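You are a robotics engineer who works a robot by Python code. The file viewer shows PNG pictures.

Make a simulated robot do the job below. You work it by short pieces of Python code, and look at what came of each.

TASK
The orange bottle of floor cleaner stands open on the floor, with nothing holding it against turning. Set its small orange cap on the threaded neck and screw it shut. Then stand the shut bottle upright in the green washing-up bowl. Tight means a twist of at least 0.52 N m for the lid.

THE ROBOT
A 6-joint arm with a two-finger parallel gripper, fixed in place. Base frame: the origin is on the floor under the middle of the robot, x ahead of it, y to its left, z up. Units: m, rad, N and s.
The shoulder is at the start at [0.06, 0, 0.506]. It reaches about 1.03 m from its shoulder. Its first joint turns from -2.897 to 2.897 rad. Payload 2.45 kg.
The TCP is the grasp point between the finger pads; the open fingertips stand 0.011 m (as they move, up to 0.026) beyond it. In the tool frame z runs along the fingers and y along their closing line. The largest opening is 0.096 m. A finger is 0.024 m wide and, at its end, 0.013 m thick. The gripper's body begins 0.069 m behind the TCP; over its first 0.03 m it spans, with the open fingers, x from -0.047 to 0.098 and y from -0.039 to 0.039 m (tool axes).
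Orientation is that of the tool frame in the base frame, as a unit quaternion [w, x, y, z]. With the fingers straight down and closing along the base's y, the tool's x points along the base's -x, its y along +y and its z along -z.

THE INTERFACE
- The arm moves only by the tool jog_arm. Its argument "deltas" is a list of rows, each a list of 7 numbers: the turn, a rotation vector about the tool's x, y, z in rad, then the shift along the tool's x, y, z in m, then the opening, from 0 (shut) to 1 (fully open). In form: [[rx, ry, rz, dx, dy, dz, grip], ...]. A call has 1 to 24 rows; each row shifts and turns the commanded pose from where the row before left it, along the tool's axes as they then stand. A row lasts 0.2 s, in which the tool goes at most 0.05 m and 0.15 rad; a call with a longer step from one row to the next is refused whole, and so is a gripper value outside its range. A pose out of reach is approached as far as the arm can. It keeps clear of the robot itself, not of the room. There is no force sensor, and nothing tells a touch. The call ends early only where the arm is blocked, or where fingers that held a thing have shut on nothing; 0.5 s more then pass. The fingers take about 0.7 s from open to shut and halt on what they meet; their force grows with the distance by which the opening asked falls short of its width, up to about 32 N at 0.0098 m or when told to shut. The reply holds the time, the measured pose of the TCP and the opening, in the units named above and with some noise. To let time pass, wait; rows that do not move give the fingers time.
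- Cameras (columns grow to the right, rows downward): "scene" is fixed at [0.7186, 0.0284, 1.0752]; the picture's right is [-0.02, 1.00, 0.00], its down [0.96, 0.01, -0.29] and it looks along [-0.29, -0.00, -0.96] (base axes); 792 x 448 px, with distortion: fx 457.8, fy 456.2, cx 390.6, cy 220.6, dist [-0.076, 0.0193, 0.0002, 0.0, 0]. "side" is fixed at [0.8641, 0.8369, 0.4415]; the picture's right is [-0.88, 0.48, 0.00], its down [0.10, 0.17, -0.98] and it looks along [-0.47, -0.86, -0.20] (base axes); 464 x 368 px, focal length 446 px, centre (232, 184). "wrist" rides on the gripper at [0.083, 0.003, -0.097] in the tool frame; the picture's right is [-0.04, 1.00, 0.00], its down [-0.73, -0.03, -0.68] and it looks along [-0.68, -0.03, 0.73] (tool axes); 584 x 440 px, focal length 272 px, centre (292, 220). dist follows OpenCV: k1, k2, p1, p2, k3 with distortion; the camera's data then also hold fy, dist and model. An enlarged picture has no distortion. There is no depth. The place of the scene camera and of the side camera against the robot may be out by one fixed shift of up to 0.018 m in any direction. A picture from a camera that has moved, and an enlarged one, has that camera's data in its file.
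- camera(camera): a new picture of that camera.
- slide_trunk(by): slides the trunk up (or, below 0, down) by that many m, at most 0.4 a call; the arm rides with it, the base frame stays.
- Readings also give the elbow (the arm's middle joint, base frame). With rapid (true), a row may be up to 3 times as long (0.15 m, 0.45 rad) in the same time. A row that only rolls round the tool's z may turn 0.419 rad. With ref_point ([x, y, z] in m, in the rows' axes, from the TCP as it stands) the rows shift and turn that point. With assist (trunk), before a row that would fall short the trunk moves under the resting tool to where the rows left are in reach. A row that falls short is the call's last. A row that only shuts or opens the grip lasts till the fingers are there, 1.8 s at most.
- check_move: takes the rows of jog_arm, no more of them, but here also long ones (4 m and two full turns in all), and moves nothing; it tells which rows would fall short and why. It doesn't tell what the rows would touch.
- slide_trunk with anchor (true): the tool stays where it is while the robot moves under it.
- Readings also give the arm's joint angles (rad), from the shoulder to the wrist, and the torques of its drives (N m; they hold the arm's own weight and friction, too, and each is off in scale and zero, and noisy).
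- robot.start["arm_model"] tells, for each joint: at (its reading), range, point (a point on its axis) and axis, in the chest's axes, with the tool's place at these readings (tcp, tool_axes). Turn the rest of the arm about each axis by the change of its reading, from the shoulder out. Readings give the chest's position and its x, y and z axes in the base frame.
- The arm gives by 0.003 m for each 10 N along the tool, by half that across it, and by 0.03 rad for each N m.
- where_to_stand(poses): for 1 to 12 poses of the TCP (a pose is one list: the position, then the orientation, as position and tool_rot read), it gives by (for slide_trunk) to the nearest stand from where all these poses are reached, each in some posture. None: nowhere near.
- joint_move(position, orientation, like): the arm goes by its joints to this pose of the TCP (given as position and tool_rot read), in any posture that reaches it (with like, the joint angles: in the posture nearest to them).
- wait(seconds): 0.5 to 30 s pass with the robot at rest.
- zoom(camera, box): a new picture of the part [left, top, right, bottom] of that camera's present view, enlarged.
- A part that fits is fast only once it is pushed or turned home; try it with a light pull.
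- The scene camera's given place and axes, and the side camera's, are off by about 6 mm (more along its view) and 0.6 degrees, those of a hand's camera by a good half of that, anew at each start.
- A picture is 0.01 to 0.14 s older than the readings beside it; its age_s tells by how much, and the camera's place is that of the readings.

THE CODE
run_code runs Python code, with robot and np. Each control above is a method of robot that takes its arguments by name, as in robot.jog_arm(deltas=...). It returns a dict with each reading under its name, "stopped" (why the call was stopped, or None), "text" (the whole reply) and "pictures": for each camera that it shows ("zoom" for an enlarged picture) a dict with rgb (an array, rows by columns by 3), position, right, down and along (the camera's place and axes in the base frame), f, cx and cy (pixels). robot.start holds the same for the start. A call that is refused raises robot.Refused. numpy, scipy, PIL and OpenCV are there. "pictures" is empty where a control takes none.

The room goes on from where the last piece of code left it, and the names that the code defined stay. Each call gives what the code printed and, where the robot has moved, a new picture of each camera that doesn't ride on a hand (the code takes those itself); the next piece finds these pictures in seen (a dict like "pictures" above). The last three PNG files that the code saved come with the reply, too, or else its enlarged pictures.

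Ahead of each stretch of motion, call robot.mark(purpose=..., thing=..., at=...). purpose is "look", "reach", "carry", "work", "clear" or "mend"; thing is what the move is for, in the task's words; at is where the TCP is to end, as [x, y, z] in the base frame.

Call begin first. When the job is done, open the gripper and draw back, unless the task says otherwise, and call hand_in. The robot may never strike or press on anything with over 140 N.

Request:
begin()

```text
The code runs in /workdir/runs/start0.
clock: 0.0
position: [0.4871, 0.2142, 0.458]
tool_rot: [0.001, 0.0, 1.0, 0.0]
grip_width: 0.0963
joint angles: [-0.464, 0.288, 0.0, 1.976, 0.0, 0.878, 0.464]
joint torques: [0.44, -20.36, 0.35, -10.02, 0.0, -0.33, 0.49]
elbow: [0.2026, 0.0699, 0.8952]
trunk travel left (down, up): [-0.041, 0.109]
chest position: [0.0002, -0.001, 0.5061]
chest axes: [[1.0, -0.0002, -0.0001], [0.0002, 1.0, -0.0002], [0.0001, 0.0002, 1.0]]
at 0 s; pictures: scene, side
```

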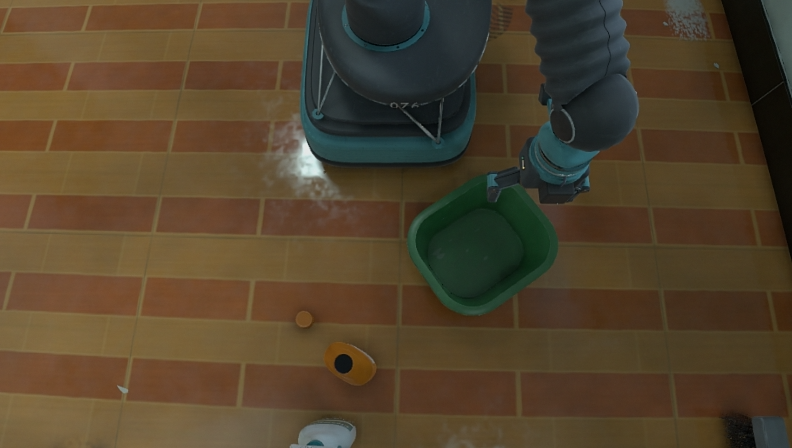

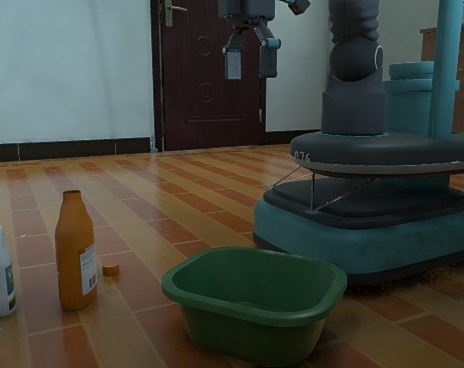

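```python
import json
print({k:v for k,v in robot.start.items() if k!='pictures'})
for k,p in robot.start['pictures'].items():
    print(k,{a:b for a,b in p.items() if a!='rgb'})
z1=robot.zoom(camera='scene',box=[270,295,402,405])
z2=robot.zoom(camera='side',box=[20,180,160,320])
w=robot.camera(camera='wrist')
from PIL import Image
for n,r in [('z1',z1),('z2',z2),('w',w)]:
    for k,p in r['pictures'].items():
        print(n,k,p['rgb'].shape,{a:b for a,b in p.items() if a!='rgb'})
        Image.fromarray(p['rgb']).save(n+'.png')
```

```text
{'stopped': None, 'text': 'clock: 0.0\nposition: [0.4871, 0.2142, 0.458]\ntool_rot: [0.001, 0.0, 1.0, 0.0]\ngrip_width: 0.0963\njoint angles: [-0.464, 0.288, 0.0, 1.976, 0.0, 0.878, 0.464]\njoint torques: [0.44, -20.36, 0.35, -10.02, 0.0, -0.33, 0.49]\nelbow: [0.2026, 0.0699, 0.8952]\ntrunk travel left (down, up): [-0.041, 0.109]\nchest position: [0.0002, -0.001, 0.5061]\nchest axes: [[1.0, -0.0002, -0.0001], [0.0002, 1.0, -0.0002], [0.0001, 0.0002, 1.0]]', 'clock': 0.0, 'position': [0.4871, 0.2142, 0.458], 'tool_rot': [0.001, 0.0, 1.0, 0.0], 'grip_width': 0.0963, 'joint angles': [-0.464, 0.288, 0.0, 1.976, 0.0, 0.878, 0.464], 'joint torques': [0.44, -20.36, 0.35, -10.02, 0.0, -0.33, 0.49], 'elbow': [0.2026, 0.0699, 0.8952], 'trunk travel left (down, up)': [-0.041, 0.109], 'chest position': [0.0002, -0.001, 0.5061], 'chest axes': [[1.0, -0.0002, -0.0001], [0.0002, 1.0, -0.0002], [0.0001, 0.0002, 1.0]], 'arm_model': {'at': [-0.46391, 0.28763, 0.0, 1.97554, 0.0, 0.87842, 0.46408], 'range': [[-2.86234, 2.86234], [-1.46608, 2.05949], [0.0, 0.0], [0.03491, 2.56563], [-2.86234, 2.86234], [-2.00713, 2.00713], [-3.00197, 3.00197]], 'point': [[0.06, -0.0001, -0.1749], [0.06, -0.0001, 0.0001], [0.0916, 0.0157, 0.1198], [0.1998, 0.0698, 0.3876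], [0.3073, 0.1236, 0.3401], [0.4871, 0.2135, 0.1734], [0.4871, 0.2136, 0.1034]], 'axis': [[0.0001, 0.0002, -1.0], [-0.4474, 0.8943, 0.0001], [0.0, 0.0, 0.0], [-0.4474, 0.8943, 0.0001], [0.6885, 0.3445, -0.6382], [-0.4474, 0.8943, 0.0001], [0.0001, 0.0001, -1.0]], 'slides': [False, False, False, False, False, False, False], 'tcp': [0.4871, 0.2136, -0.0482], 'tool_axes': [[-1.0, 0.0002, -0.0001], [0.0002, 1.0, 0.0001], [0.0001, 0.0001, -1.0]]}}
scene {'position': array([0.7186, 0.0284, 1.0752]), 'right': array([-0.0156,  0.9999,  0.    ]), 'down': array([ 0.9562,  0.0149, -0.2922]), 'along': array([-0.2922, -0.0046, -0.9564]), 'f': 457.8, 'cx': 390.6, 'cy': 220.6, 'fy': 456.2, 'dist': array([-0.076 ,  0.0193,  0.0002,  0.    ,  0.    ]), 'model': 'radial', 'age_s': 0.051}
wrist {'position': array([0.4054, 0.2182, 0.5544]), 'right': array([3.910e-02, 9.993e-01, 6.000e-04]), 'down': array([ 0.7345, -0.0291,  0.6781]), 'along': array([ 0.6775, -0.0261, -0.735 ]), 'f': 272.1, 'cx': 292.0, 'cy': 220.0, 'age_s': 0.034}
side {'position': array([0.8641, 0.8369, 0.4415]), 'right': array([-0.8764,  0.4816,  0.    ]), 'down': array([ 0.095 ,  0.1729, -0.9803]), 'along': array([-0.4721, -0.8592, -0.1973]), 'f': 446.1, 'cx': 232.0, 'cy': 184.0, 'age_s': 0.077}
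z1 zoom (447, 792, 3) {'position': array([0.7186, 0.0284, 1.0752]), 'right': array([-0.0156,  0.9999,  0.    ]), 'down': array([ 0.9562,  0.0149, -0.2922]), 'along': array([-0.2922, -0.0046, -0.9564]), 'f': 1804.6, 'cx': 615.0, 'cy': -294.9, 'age_s': 0.051}
z2 zoom (368, 464, 3) {'position': array([0.8641, 0.8369, 0.4415]), 'right': array([-0.8764,  0.4816,  0.    ]), 'down': array([ 0.095 ,  0.1729, -0.9803]), 'along': array([-0.4721, -0.8592, -0.1973]), 'f': 1172.6, 'cx': 605.3, 'cy': 10.5, 'age_s': 0.077}
w wrist (440, 584, 3) {'position': array([0.4054, 0.2182, 0.5544]), 'right': array([3.910e-02, 9.993e-01, 6.000e-04]), 'down': array([ 0.7345, -0.0291,  0.6781]), 'along': array([ 0.6775, -0.0261, -0.735 ]), 'f': 272.1, 'cx': 292.0, 'cy': 220.0, 'age_s': 0.034}
at 0 s; pictures: z1.png, z2.png, w.png
```

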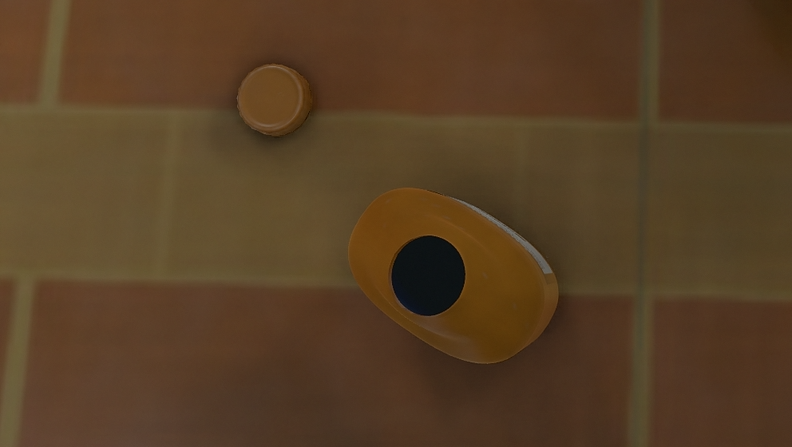

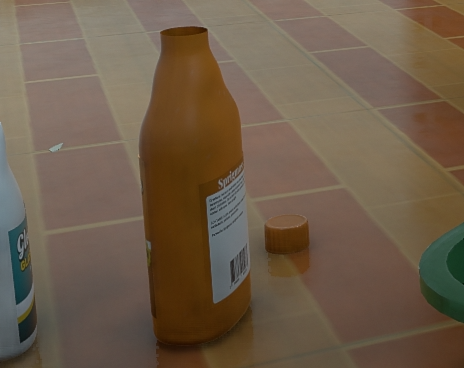

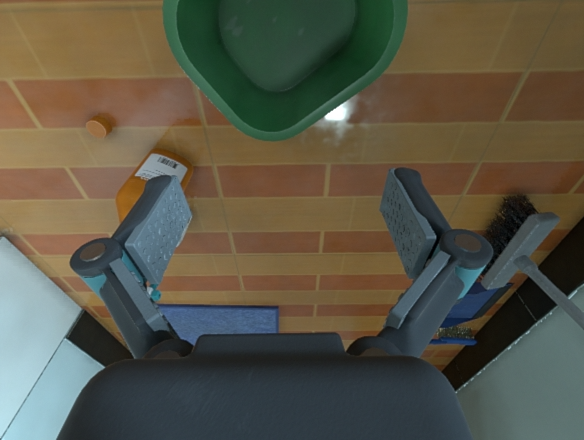

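```python
import cv2
from scipy.spatial.transform import Rotation as Rot
def zoom(cam,box,name=None,scale=1):
    r=robot.zoom(camera=cam,box=box); p=r['pictures']['zoom']
    if name:
        im=Image.fromarray(p['rgb'])
        if scale!=1: im=im.resize((int(im.width*scale),int(im.height*scale)),Image.LANCZOS)
        im.save(name+'.png')
    return p
def ray(p,u,v):
    fy=p.get('fy',p['f'])
    if 'dist' in p:
        K=np.array([[p['f'],0,p['cx']],[0,fy,p['cy']],[0,0,1]])
        x,y=cv2.undistortPoints(np.array([[[u,v]]],float),K,np.array(p['dist']))[0,0]
    else:
        x,y=(u-p['cx'])/p['f'],(v-p['cy'])/fy
    d=np.array(p['along'])+x*np.array(p['right'])+y*np.array(p['down'])
    return np.array(p['position']),d/np.linalg.norm(d)
def onz(p,u,v,z):
    o,d=ray(p,u,v); return o+d*(z-o[2])/d[2]
def proj(p,X):
    X=np.atleast_2d(X)-p['position']
    x=X@p['right']/(X@p['along']); y=X@p['down']/(X@p['along'])
    if 'dist' in p:
        k1,k2,p1,p2,k3=p['dist']; r2=x*x+y*y; s=1+k1*r2+k2*r2**2+k3*r2**3
        x,y=x*s+2*p1*x*y+p2*(r2+2*x*x), y*s+p1*(r2+2*y*y)+2*p2*x*y
    return np.stack([p['cx']+p['f']*x,p['cy']+p.get('fy',p['f'])*y],-1)
def tri(rays):
    A=np.zeros((3,3));b=np.zeros(3)
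    for o,d in rays:
        M=np.eye(3)-np.outer(d,d);A+=M;b+=M@o
    X=np.linalg.solve(A,b)
    return X,[np.linalg.norm(np.cross(X-o,d)) for o,d in rays]
sn=zoom('side',[35,170,112,231],'a',2)
sc=zoom('side',[60,240,137,301],'b',2)
scn=zoom('scene',[270,305,402,380],'c',1.5)
for p in (sn,sc,scn): print({a:b for a,b in p.items() if a!='rgb'},p['rgb'].shape)
```

```text
{'position': array([0.8641, 0.8369, 0.4415]), 'right': array([-0.8764,  0.4816,  0.    ]), 'down': array([ 0.095 ,  0.1729, -0.9803]), 'along': array([-0.4721, -0.8592, -0.1973]), 'f': 2688.1, 'cx': 1187.1, 'cy': 84.6, 'age_s': 0.077} (368, 464, 3)
{'position': array([0.8641, 0.8369, 0.4415]), 'right': array([-0.8764,  0.4816,  0.    ]), 'down': array([ 0.095 ,  0.1729, -0.9803]), 'along': array([-0.4721, -0.8592, -0.1973]), 'f': 2688.1, 'cx': 1036.5, 'cy': -337.2, 'age_s': 0.077} (368, 464, 3)
{'position': array([0.7186, 0.0284, 1.0752]), 'right': array([-0.0156,  0.9999,  0.    ]), 'down': array([ 0.9562,  0.0149, -0.2922]), 'along': array([-0.2922, -0.0046, -0.9564]), 'f': 2647.7, 'cx': 716.3, 'cy': -491.2, 'age_s': 0.051} (447, 792, 3)
at 0 s; pictures: a.png, b.png, c.png
```

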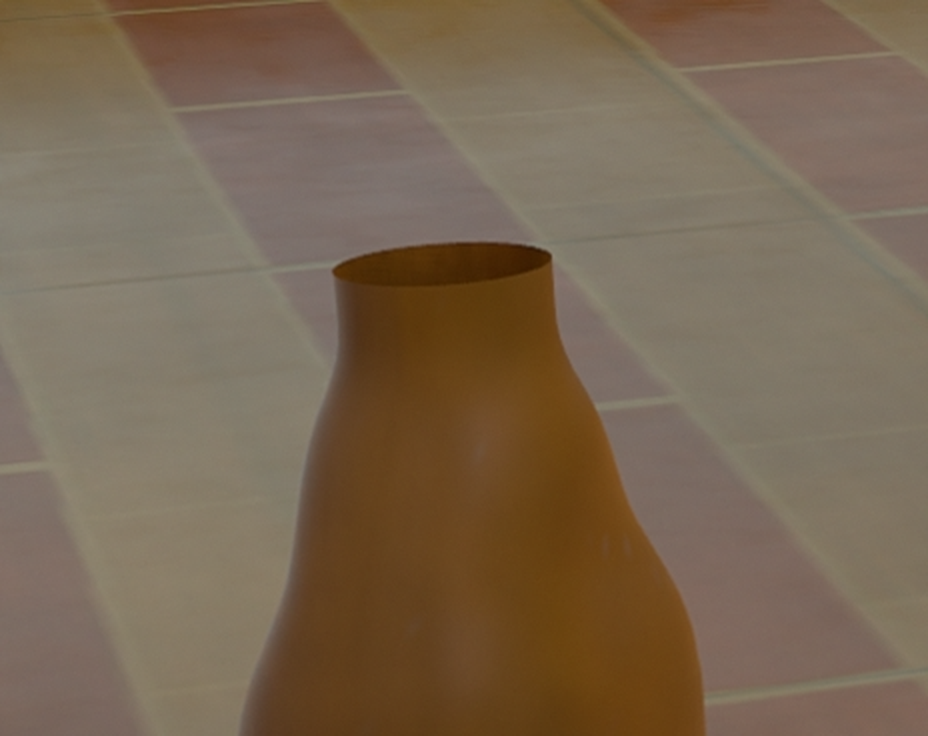

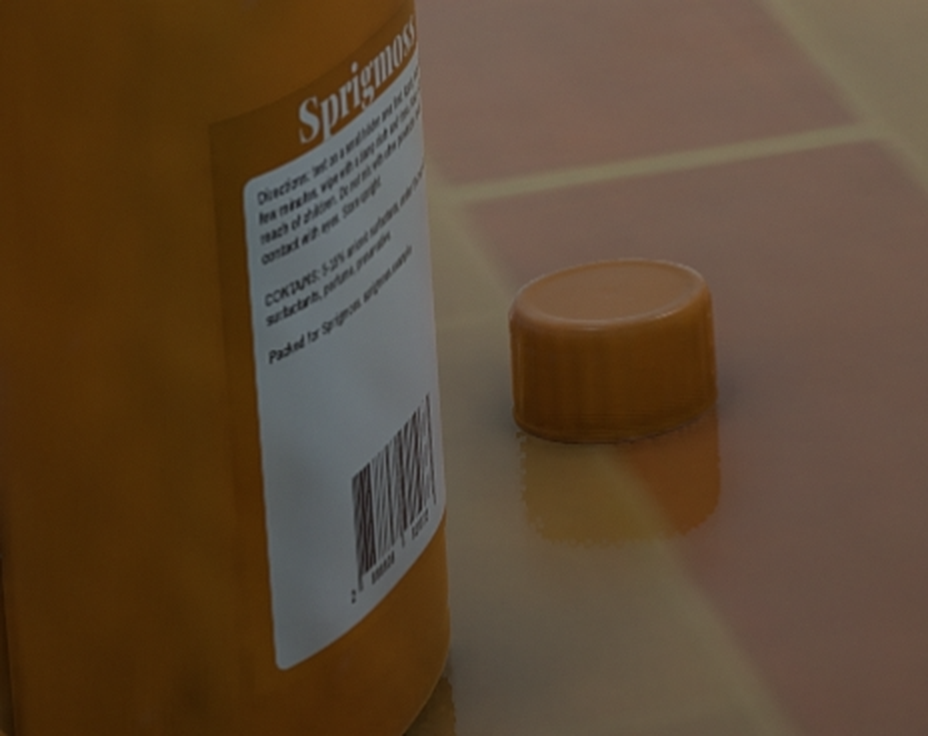

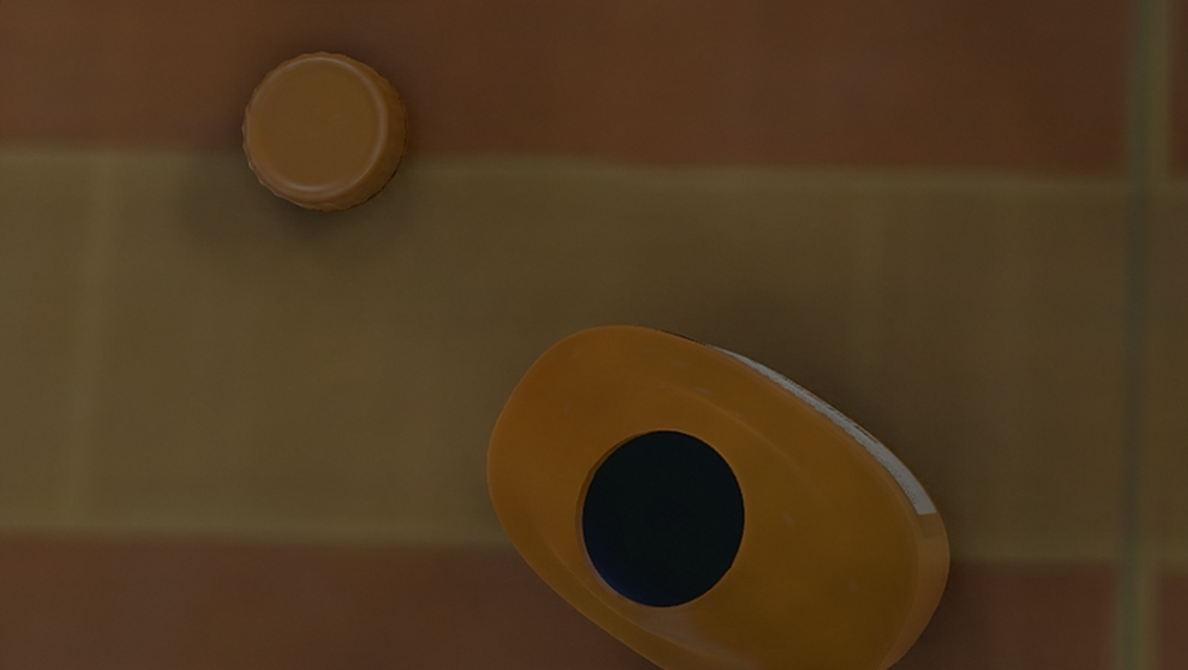

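```python
S0=robot.start['pictures']
neck,e=tri([ray(sn,442/2,264.5/2),ray(scn,660/1.5,518/1.5)]);print('neck',neck,e)
cap,e=tri([ray(sc,610/2,294/2),ray(scn,318/1.5,128/1.5)]);print('cap top',cap,e)
print('neck dia side',110/2688.1*((neck-sn['position'])@sn['along'])*np.cos(np.arctan((1187-221)/2688)))
print('neck dia scene',170/1.5/2647.7*((neck-scn['position'])@scn['along']))
print('cap dia side',102/2688.1*((cap-sn['position'])@sn['along'])*np.cos(np.arctan((1036-305)/2688)))
print('cap dia scene',153/1.5/2647.7*((cap-scn['position'])@scn['along']))
print('cap on floor side',onz(sc,616/2,410/2,0), 'scene',onz(scn,318/1.5,128/1.5,0.025))
wc=zoom('wrist',[50,90,150,165],'a',1.5)
print({a:b for a,b in wc.items() if a!='rgb'})
g1=zoom('side',[200,0,300,90],'b',2)
print({a:b for a,b in g1.items() if a!='rgb'})
g2=zoom('scene',[470,120,620,220],'c',1.5)
print({a:b for a,b in g2.items() if a!='rgb'})
```

```text
neck [ 0.72863069 -0.05320745  0.25577946] [np.float64(0.0010289524454560263), np.float64(0.0010289524454558554)]
cap top [ 0.63768427 -0.16423028  0.05122423] [np.float64(0.0004233932113324892), np.float64(0.0004233932113321995)]
neck dia side 0.03332554351655363
neck dia scene 0.03343618980581431
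cap dia side 0.03822859050423402
cap dia scene 0.038672708499616626
cap on floor side [ 0.62333258 -0.2302674   0.        ] scene [ 0.63518602 -0.16907752  0.025     ]
{'position': array([0.4054, 0.2182, 0.5544]), 'right': array([3.910e-02, 9.993e-01, 6.000e-04]), 'down': array([ 0.7345, -0.0291,  0.6781]), 'along': array([ 0.6775, -0.0261, -0.735 ]), 'f': 1588.9, 'cx': 1413.3, 'cy': 760.2, 'age_s': 0.034}
{'position': array([0.8641, 0.8369, 0.4415]), 'right': array([-0.8764,  0.4816,  0.    ]), 'down': array([ 0.095 ,  0.1729, -0.9803]), 'along': array([-0.4721, -0.8592, -0.1973]), 'f': 1824.0, 'cx': 158.4, 'cy': 752.4, 'age_s': 0.077}
{'position': array([0.7186, 0.0284, 1.0752]), 'right': array([-0.0156,  0.9999,  0.    ]), 'down': array([ 0.9562,  0.0149, -0.2922]), 'along': array([-0.2922, -0.0046, -0.9564]), 'f': 1993.7, 'cx': -288.1, 'cy': 449.6, 'age_s': 0.051}
at 0 s; pictures: a.png, b.png, c.png
```

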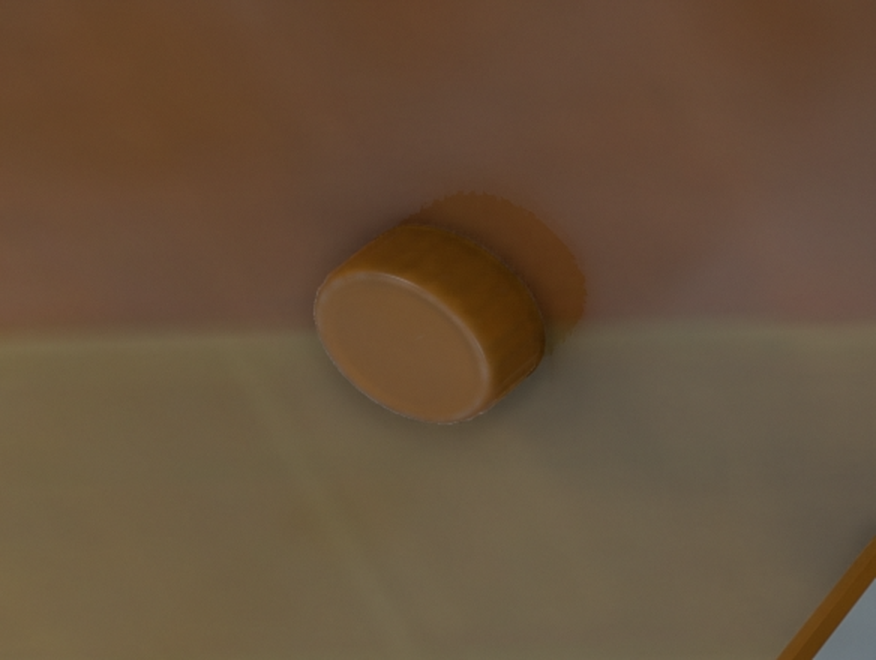

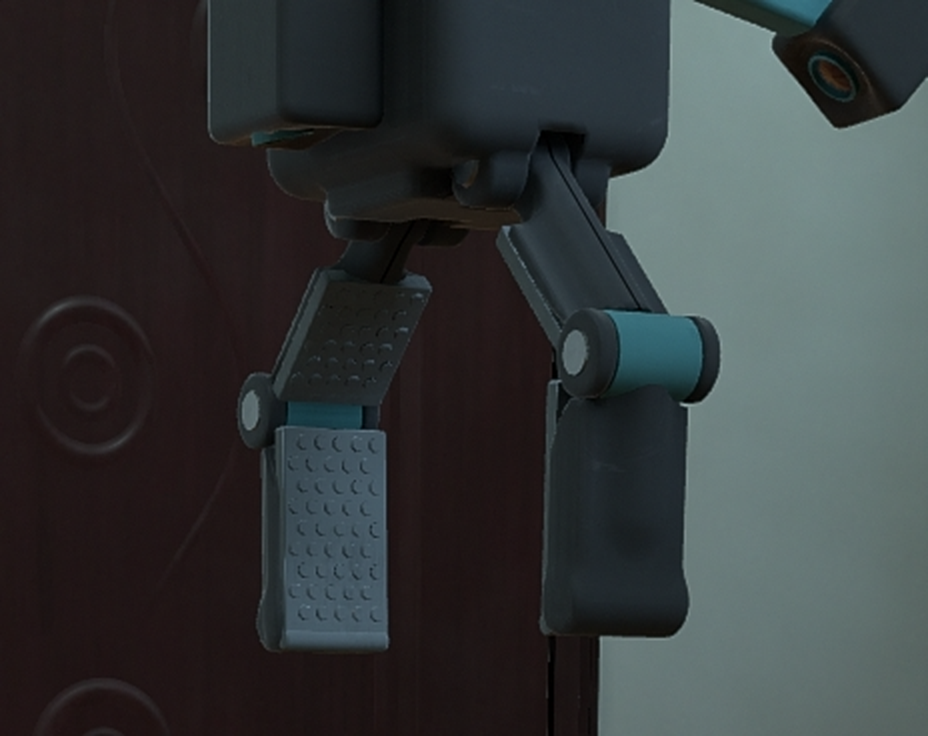

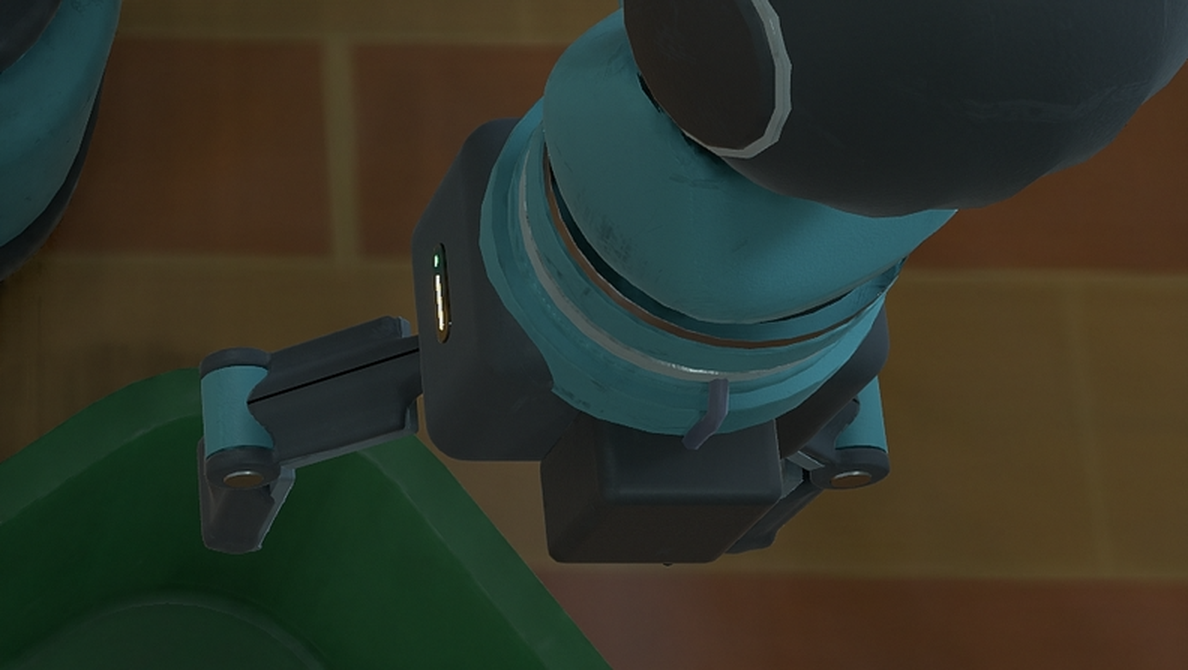

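```python
def ortho(p,x0,x1,y0,y1,res=0.001,z=0):
    xs=np.arange(x0,x1,res);ys=np.arange(y0,y1,res)
    X,Y=np.meshgrid(xs,ys,indexing='ij')
    P=np.stack([X.ravel(),Y.ravel(),np.full(X.size,z)],-1)
    uv=proj(p,P).reshape(X.shape+(2,)).astype(np.float32)
    return cv2.remap(p['rgb'],uv[...,0]-0.5,uv[...,1]-0.5,cv2.INTER_CUBIC)
def bright(a,g=0.6): return (255*(a/255.)**g).astype(np.uint8)
for n,k in zip('abc',['scene','side','wrist']):
    Image.fromarray(bright(ortho(S0[k],0.2,0.95,-0.6,0.6))).save(n+'.png')
print(tri([ray(g1,575/2,355/2),ray(g2,851/1.5,480/1.5)]))
print(tri([ray(g1,251/2,410/2),ray(g2,243/1.5,480/1.5)]))
print(onz(wc,405/1.5,347/1.5,0.024))
```

```text
(array([0.50453851, 0.2802363 , 0.51359864]), [np.float64(0.0025185241013727685), np.float64(0.0025185241013727256)])
(array([0.50554906, 0.1595091 , 0.51353083]), [np.float64(0.001461634390709365), np.float64(0.0014616343907093445)])
[ 0.62883495 -0.18766322  0.024     ]
at 0 s; pictures: a.png, b.png, c.png
```

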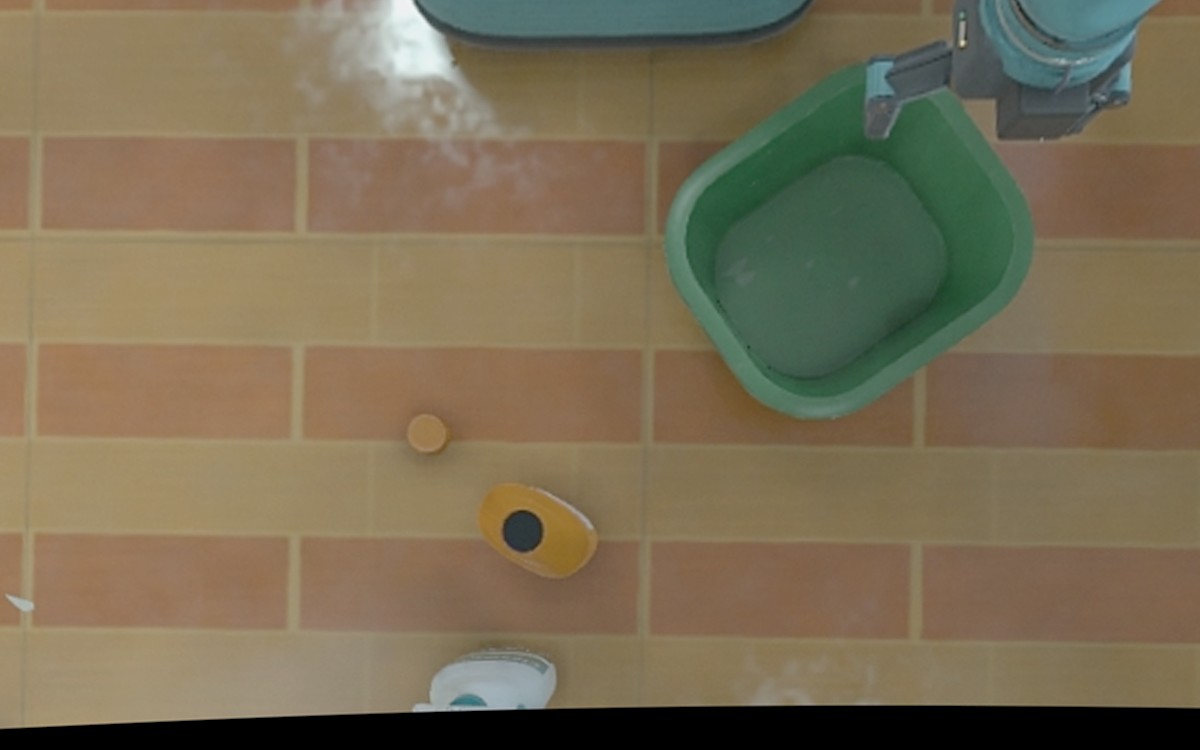

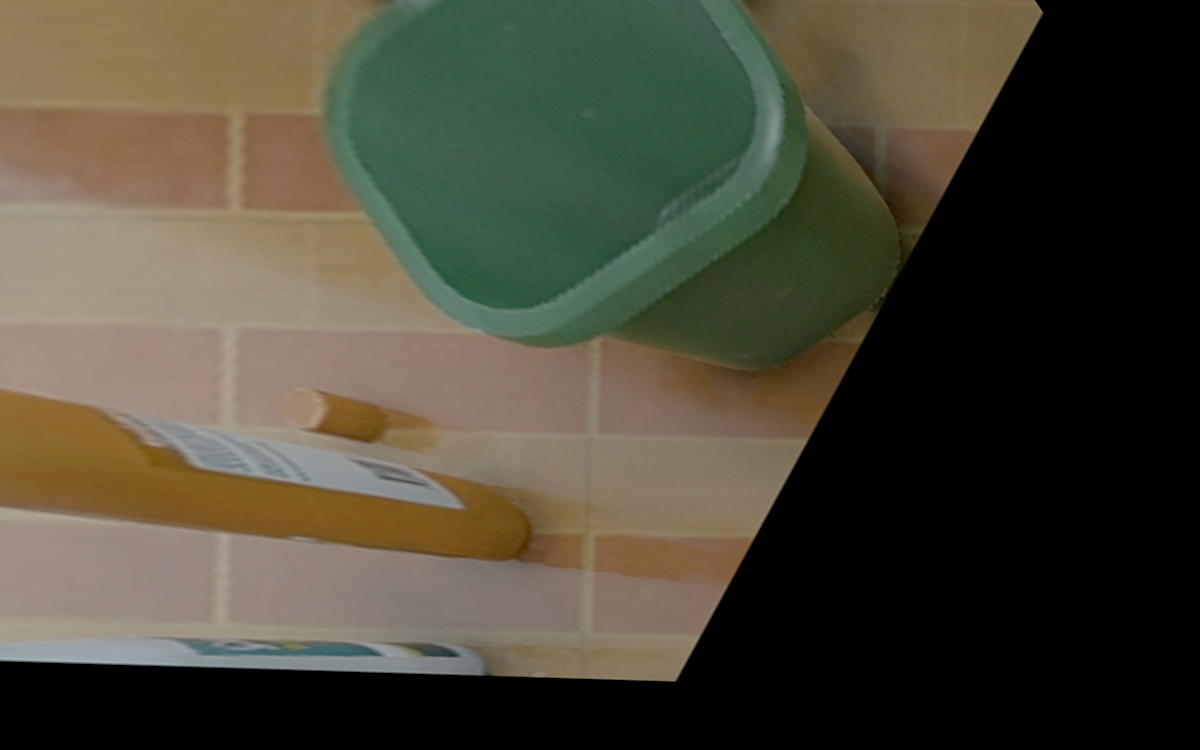

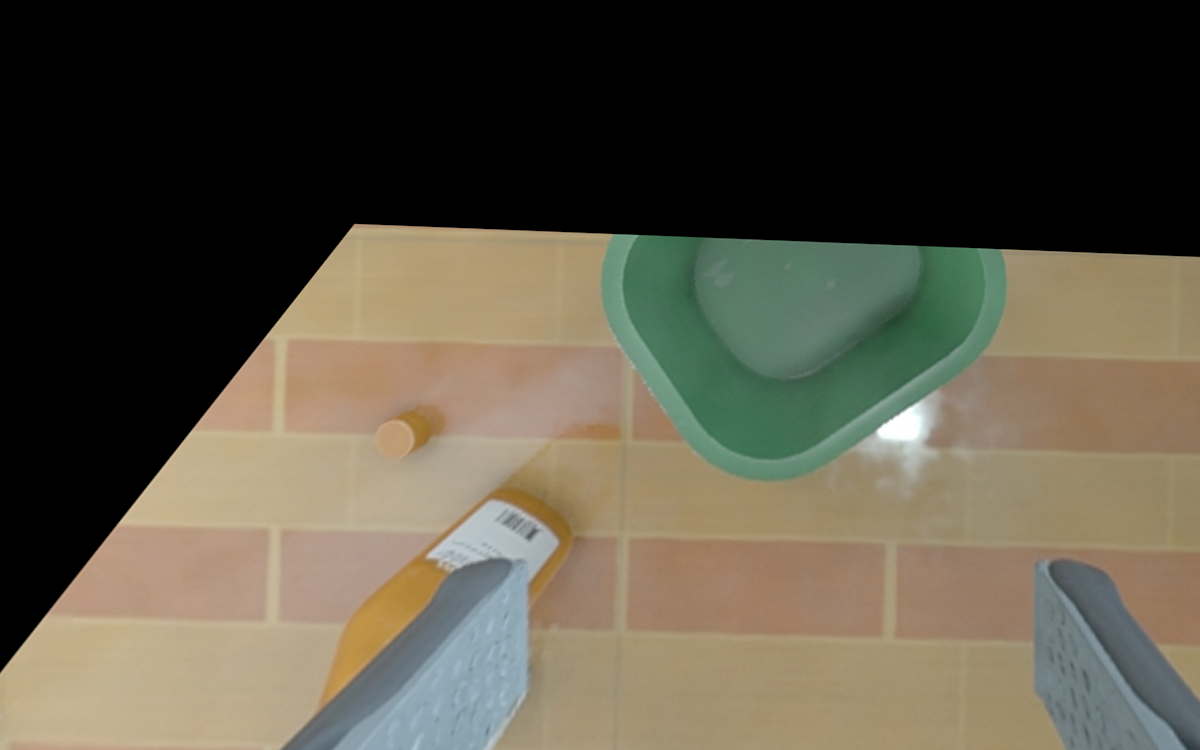

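```python
from scipy.optimize import least_squares
def q2R(q): return Rot.from_quat([q[1],q[2],q[3],q[0]]).as_matrix()
def R2q(R):
    x,y,z,w=Rot.from_matrix(R).as_quat(); return [w,x,y,z]
def meta(p): return {a:b for a,b in p.items() if a!='rgb'}
OBS=[] # (cam, meta, name, uv, sigma_px, toolpose)
def o2px(k,c,r): return proj(S0[k],np.array([0.2+r*.001,-0.6+c*.001,0]))[0]
fl={'A':[(298,346),(230,328),(281,339)],'B':[(296,439),None,(278,432)],'C':[(294,537),None,(275,527)],'D':[(293,629),(220,620),(273,620)],
'F':[(647,443),(592,434),(626,441)],'G':[(645,541),(588,535),(623,537)],'H':[(643,634),(586,630),(621,629)],'I':[(916,545),None,(891,543)],'J':[(915,637),None,(889,636)],
'K':[(302,139),(237,114),None],'L':[(301,231),(235,208),None]}
for n,l in fl.items():
    for k,c in zip(['scene','side','wrist'],l):
        if c: OBS.append((k,meta(S0[k]),'f'+n,o2px(k,*c),0.5,None))
OBS+=[('side',meta(sn),'neck',np.array([442,264.5])/2,1.5,None),('scene',meta(scn),'neck',np.array([660,518])/1.5,1.5,None),
('side',meta(sc),'cap',np.array([610,292])/2,1.5,None),('scene',meta(scn),'cap',np.array([318,128])/1.5,1.5,None),('wrist',meta(wc),'cap',np.array([405,347])/1.5,1.5,None)]
T0=(np.array(robot.start['position']),q2R(robot.start['tool_rot']))
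wl=zoom('wrist',[55,160,201,300],'a',1.5); wr=zoom('wrist',[360,160,506,300],'b',1.5)
sp=zoom('scene',[260,380,392,448],'c',1)
r=robot.camera(camera='wrist'); print(r['text'])
L=[robot.camera(camera='side') for i in range(10)]
for k in ['position','tool_rot','joint angles','joint torques','grip_width','clock']:
    if k in L[0]: print(k,np.mean([l[k] for l in L],0).round(4),np.std([l[k] for l in L],0).round(4))
```

```text
taken
at 0 s; pictures: a.png, b.png, c.png
```

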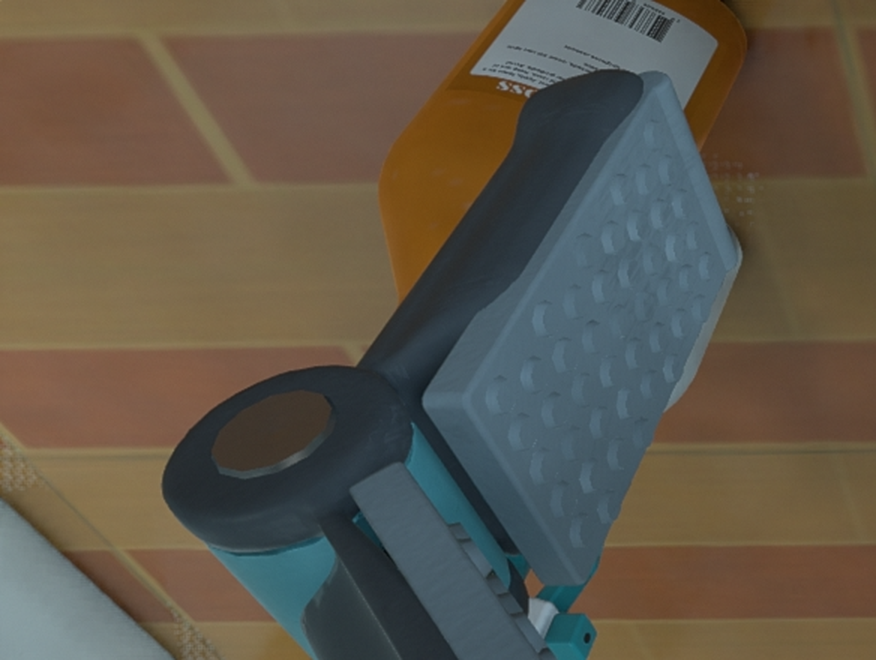

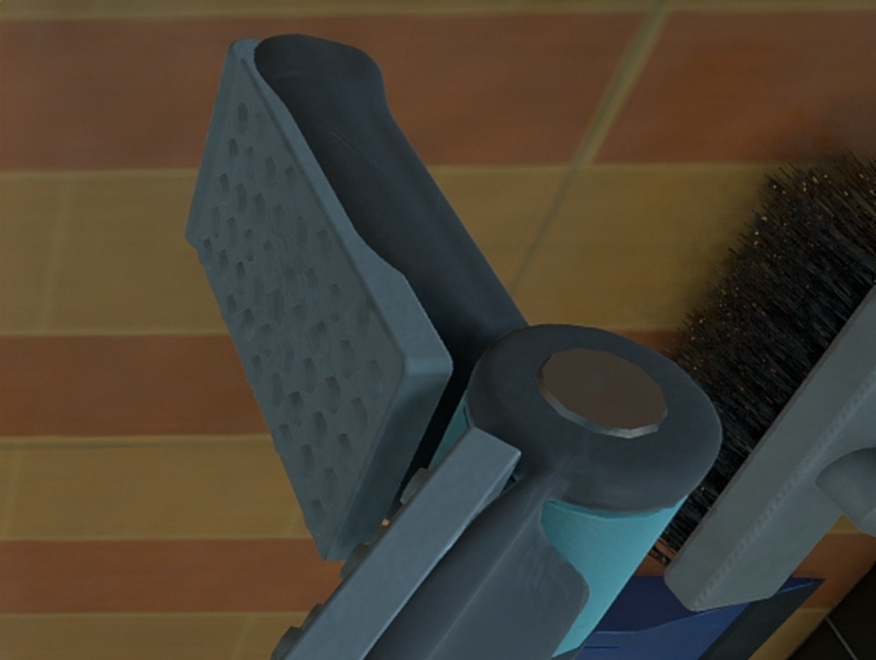

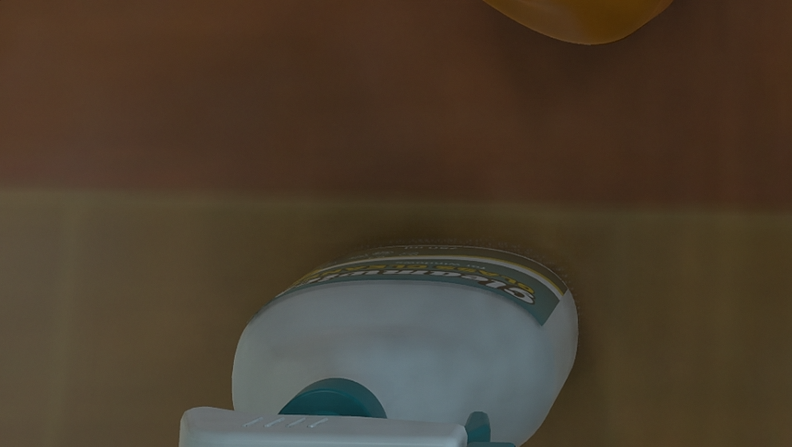

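```python
# tool features: name 't<set>:<sx><sy>'
OBS+=[('side',meta(g1),'tO:-+',np.array([575,355])/2,1,T0),('side',meta(g1),'tO:--',np.array([251,410])/2,1,T0),
('scene',meta(g2),'tO:-+',np.array([851,480])/1.5,1.5,T0),('scene',meta(g2),'tO:--',np.array([243,480])/1.5,1.5,T0),
('wrist',meta(wl),'tO:+-',np.array([272,432])/1.5,4,T0),('wrist',meta(wr),'tO:++',np.array([604,390])/1.5,4,T0)]
def corr(p,cam,C):
    q=dict(p); c=C[cam]
    A=np.stack([p['right'],p['down'],p['along']],1)
    U,_,Vt=np.linalg.svd(A);A=U@Vt
    A2=A@Rot.from_rotvec(c[3:]).as_matrix()
    q['position']=np.array(p['position'])+A@c[:3]+(C['sh'] if cam!='wrist' else 0)
    q['right'],q['down'],q['along']=A2.T
    return q
def BA(verbose=True):
    names=sorted({o[2].split(':')[0] for o in OBS})
    x0=[np.zeros(21)]
    for n in names:
        os_=[o for o in OBS if o[2]==n]
        if n[0]=='t': x0.append([0.015,0.05,-0.04])
        elif n[0]=='f': x0.append(onz(os_[0][1],*os_[0][3],0))
        else: x0.append(tri([ray(o[1],*o[3]) for o in os_])[0])
    x0=np.concatenate(x0)
    def un(x): return {'scene':x[:6],'side':x[6:12],'wrist':x[12:18],'sh':x[18:21]},{n:x[21+3*i:24+3*i] for i,n in enumerate(names)}
    def res(x):
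        C,P=un(x);r=[]
        for cam,m,n,uv,s,T in OBS:
            if n[0]=='t':
                a,b=n.split(':');X=T[0]+T[1]@(P[a]*[1 if b[0]=='+' else -1,1 if b[1]=='+' else -1,1])
            else: X=P[n]
            r+=list((proj(corr(m,cam,C),X)[0]-uv)/s)
        for n in names:
            if n[0]=='f': r.append(P[n][2]/1e-4)
        sg=np.array([.004,.004,.007,.007,.007,.007])
        r+=list(C['scene']/sg)+list(C['side']/sg)+list(C['wrist']/(sg*.55))+list(C['sh']/.009)
        return np.array(r)
    s=least_squares(res,x0,x_scale=0.01); C,P=un(s.x)
    cov=np.linalg.inv(s.jac.T@s.jac); _,SD=un(np.sqrt(np.diag(cov)))
    if verbose:
        print('cost',s.cost,len(s.fun)-len(x0))
        for k in C: print(k,C[k].round(4))
        for n in names:
            if n[0]!='f': print(n,P[n].round(4),SD[n].round(4))
        for i,o in enumerate(OBS):
            if np.abs(s.fun[2*i:2*i+2]).max()>2: print('  big',o[0],o[2],s.fun[2*i:2*i+2].round(1))
    return C,P
C,P=BA()
print('nozzle',tri([ray(corr(wl,'wrist',C),555/1.5,635/1.5),ray(corr(sp,'scene',C),470,455)]))
print('spray base',onz(corr(sp,'scene',C),430,245,0.01))
sC=corr(S0['scene'],'scene',C)
print('bowl floor', onz(sC,476,253,0.004))
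```

```text
cost 9.76600366974763 45
scene [-0.0025  0.0012 -0.0017  0.0029 -0.0075  0.0127]
side [ 0.0025  0.0031 -0.0012 -0.0027 -0.0007 -0.0029]
wrist [ 0.0031  0.0002  0.0012  0.0005  0.0025 -0.0015]
sh [-0.0021 -0.0021 -0.0138]
cap [ 0.6307 -0.1828  0.0236] [0.0017 0.0026 0.0008]
neck [ 0.7245 -0.068   0.2328] [0.0016 0.0017 0.0013]
tO [ 0.0143  0.0611 -0.0366] [0.0012 0.0004 0.0022]
nozzle (array([ 0.86408128, -0.06819759,  0.26079463]), [np.float64(0.0008307279616088879), np.float64(0.000830727961608726)])
spray base [ 0.84062142 -0.11515331  0.01      ]
bowl floor [0.47170998 0.21325154 0.004     ]
at 0 s; pictures: none, as the robot has not moved
```

```python
def Raz(az):
    a=np.radians(az); x=np.array([np.cos(a),np.sin(a),0]); z=np.array([0,0,-1.]); return np.stack([x,np.cross(z,x),z],1)
cmd={'p':np.array([0.4871,0.2138,0.458]),'az':180.,'g':1.0}
LOG=[]
def rows_for(poses):
    p,az=cmd['p'].copy(),cmd['az']; rows=[]
    for q,a,g in poses:
        R=Raz(az); d=R.T@(np.array(q)-p)
        rows.append([0,0,float(-np.radians(a-az)),*map(float,d),float(g)]); p,az=np.array(q),a
    return rows
def show(r):
    R=q2R(r['tool_rot']); az=np.degrees(np.arctan2(R[1,0],R[0,0]))
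    print('t',r['clock'],'pos',r['position'],'err mm',((np.array(r['position'])-cmd['p'])*1e3).round(1),'az err',round((az-cmd['az']+180)%360-180,2),'tilt',R[:2,2].round(4),'w',r['grip_width'],'stop',r['stopped'])
    print('   q',r['joint angles'],'tau',r['joint torques'],'chest z',r['chest position'][2])
def run(poses):
    rows=rows_for(poses); r=robot.jog_arm(deltas=rows)
    cmd['p'],cmd['az'],cmd['g']=np.array(poses[-1][0],float),poses[-1][1],poses[-1][2]
    LOG.append((dict(cmd),{k:v for k,v in r.items() if k!='pictures'})); show(r); return r
def bez(pts,t):
    pts=[np.array(p,float) for p in pts]
    while len(pts)>1: pts=[a*(1-t)+b*t for a,b in zip(pts,pts[1:])]
    return pts[0]
def prof(n,ramp=3):
    v=np.array([min(1,(i+1)/(ramp+.5),(n-i)/(ramp+.5)) for i in range(n)]); return np.cumsum(v)/v.sum()
def path(ctrl,az,g,n,ramp=2):
    pts=[cmd['p']]+list(ctrl); ts=np.linspace(0,1,400); B=np.array([bez(pts,t) for t in ts])
    s=np.r_[0,np.cumsum(np.linalg.norm(np.diff(B,axis=0),axis=1))]+ts*1e-9; s/=s[-1]
    return [(bez(pts,np.interp(u,s,ts)),cmd['az']+(az-cmd['az'])*u,cmd['g']+(g-cmd['g'])*u) for u in prof(n,ramp)]
ps=path([(0.54,0.02,0.42),(0.62,-0.19,0.38),(0.6307,-0.1828,0.085)],260,0.70,17)
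rw=np.array(rows_for(ps)); print(np.linalg.norm(rw[:,3:6],axis=1).max(),np.abs(rw[:,2]).max())
print(robot.check_move(deltas=rw.tolist())['text'])
def wristcam(p,az):
    R=Raz(az); w=S0['wrist']; R0=T0[1]; M=R@R0.T
    return dict(position=p+M@(w['position']-T0[0]),right=M@w['right'],down=M@w['down'],along=M@w['along'],f=w['f'],cx=w['cx'],cy=w['cy'])
for i,(p,a,g) in enumerate(ps): print(i,p.round(3),round(a),proj(wristcam(p,a),np.array([P['neck'],P['cap']])).round().tolist(),np.linalg.norm(p[:2]-P['neck'][:2]).round(3))
```

```text
0.04104262704189153 0.09066645464905639
every row is in reach
0 [0.491 0.198 0.455] 182 [[130.0, 230.0], [99.0, 122.0]] 0.354
1 [0.5   0.167 0.449] 186 [[131.0, 221.0], [101.0, 105.0]] 0.325
2 [0.512 0.129 0.44 ] 191 [[136.0, 210.0], [106.0, 85.0]] 0.29
3 [0.523 0.091 0.431] 197 [[145.0, 202.0], [115.0, 66.0]] 0.256
4 [0.536 0.053 0.42 ] 202 [[156.0, 197.0], [129.0, 50.0]] 0.224
5 [0.548 0.016 0.407] 207 [[171.0, 195.0], [146.0, 37.0]] 0.196
6 [ 0.56  -0.02   0.391] 212 [[187.0, 199.0], [166.0, 29.0]] 0.171
7 [ 0.573 -0.054  0.372] 217 [[203.0, 208.0], [188.0, 26.0]] 0.153
8 [ 0.584 -0.085  0.348] 223 [[219.0, 223.0], [209.0, 27.0]] 0.141
9 [ 0.595 -0.113  0.321] 228 [[231.0, 246.0], [230.0, 34.0]] 0.137
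10 [ 0.605 -0.137  0.288] 233 [[239.0, 276.0], [248.0, 45.0]] 0.138
11 [ 0.613 -0.155  0.253] 238 [[240.0, 314.0], [263.0, 59.0]] 0.142
12 [ 0.62  -0.169  0.215] 243 [[234.0, 364.0], [274.0, 75.0]] 0.145
13 [ 0.625 -0.177  0.175] 249 [[218.0, 429.0], [282.0, 94.0]] 0.148
14 [ 0.628 -0.182  0.134] 254 [[188.0, 522.0], [287.0, 115.0]] 0.149
15 [ 0.63  -0.183  0.101] 258 [[148.0, 632.0], [290.0, 135.0]] 0.149
16 [ 0.631 -0.183  0.085] 260 [[119.0, 709.0], [291.0, 146.0]] 0.148
at 0 s; pictures: scene, side
```

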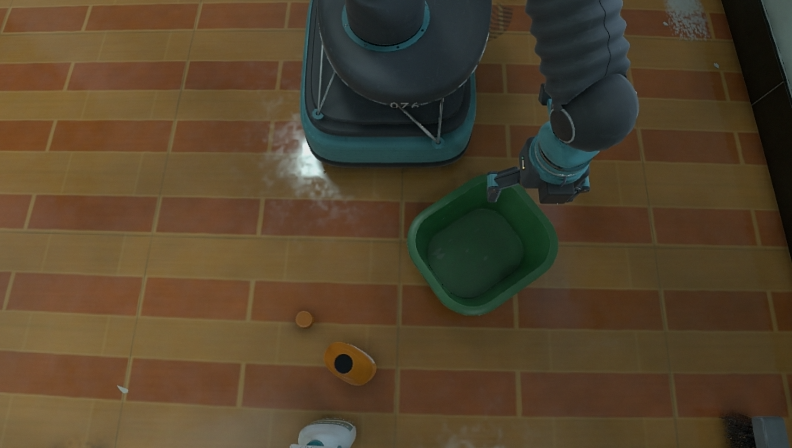

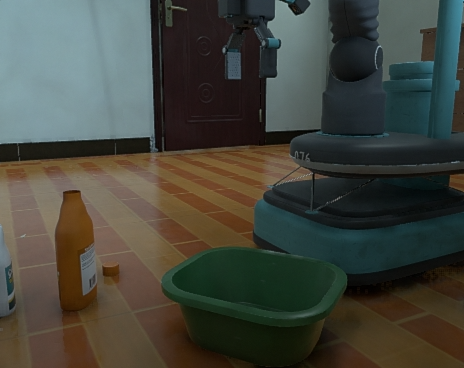

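```python
robot.mark(purpose='reach',thing='small orange cap',at=[0.631,-0.183,0.030])
r=run([(p,a,1.0) for p,a,g in ps[:11]])
T1=(np.array(r['position']),q2R(r['tool_rot']))
W1=robot.camera(camera='wrist')['pictures']['wrist']
Image.fromarray(W1['rgb']).resize((1168,880),Image.LANCZOS).save('a.png')
def zat(cam,X,wpx,name,scale=1.5,ref=None):
    ref=ref or (robot.camera(camera=cam)['pictures'][cam]); H,W=ref['rgb'].shape[:2]
    u,v=proj(corr(ref,cam,C),np.array(X))[0]; h=wpx*H/W
    l=np.clip(u-wpx/2,0,W-wpx);t=np.clip(v-h/2,0,H-h)
    return zoom(cam,[int(l),int(t),int(l+wpx),int(t+h)],name,scale)
wn1=zat('wrist',P['neck'],100,'b'); wc1=zat('wrist',P['cap'],100,'c')
print(meta(W1),meta(wn1),meta(wc1))
```

```text
t 2.8 pos [0.6041, -0.1407, 0.2903] err mm [-0.9 -3.8  1.8] az err -0.11 tilt [-0.0009  0.0018] w 0.0963 stop None
   q [0.253, 0.709, 0.0, 1.794, 0.005, 0.641, -1.18] tau [-0.21, -28.32, 0.24, -9.0, 0.29, -0.24, 0.45] chest z 0.5061
{'position': array([ 0.5521, -0.2036,  0.3853]), 'right': array([-0.7727,  0.6348,  0.0016]), 'down': array([0.4668, 0.5665, 0.6791]), 'along': array([ 0.4302,  0.5255, -0.734 ]), 'f': 272.1, 'cx': 292.0, 'cy': 220.0, 'age_s': 0.024} {'position': array([ 0.5521, -0.2036,  0.3853]), 'right': array([-0.7727,  0.6348,  0.0016]), 'down': array([0.4668, 0.5665, 0.6791]), 'along': array([ 0.4302,  0.5255, -0.734 ]), 'f': 1588.9, 'cx': 613.2, 'cy': -110.0, 'age_s': 0.024} {'position': array([ 0.5521, -0.2036,  0.3853]), 'right': array([-0.7727,  0.6348,  0.0016]), 'down': array([0.4668, 0.5665, 0.6791]), 'along': array([ 0.4302,  0.5255, -0.734 ]), 'f': 1588.9, 'cx': 560.6, 'cy': 1239.1, 'age_s': 0.024}
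at 3 s; pictures: scene, side, a.png, b.png, c.png
```

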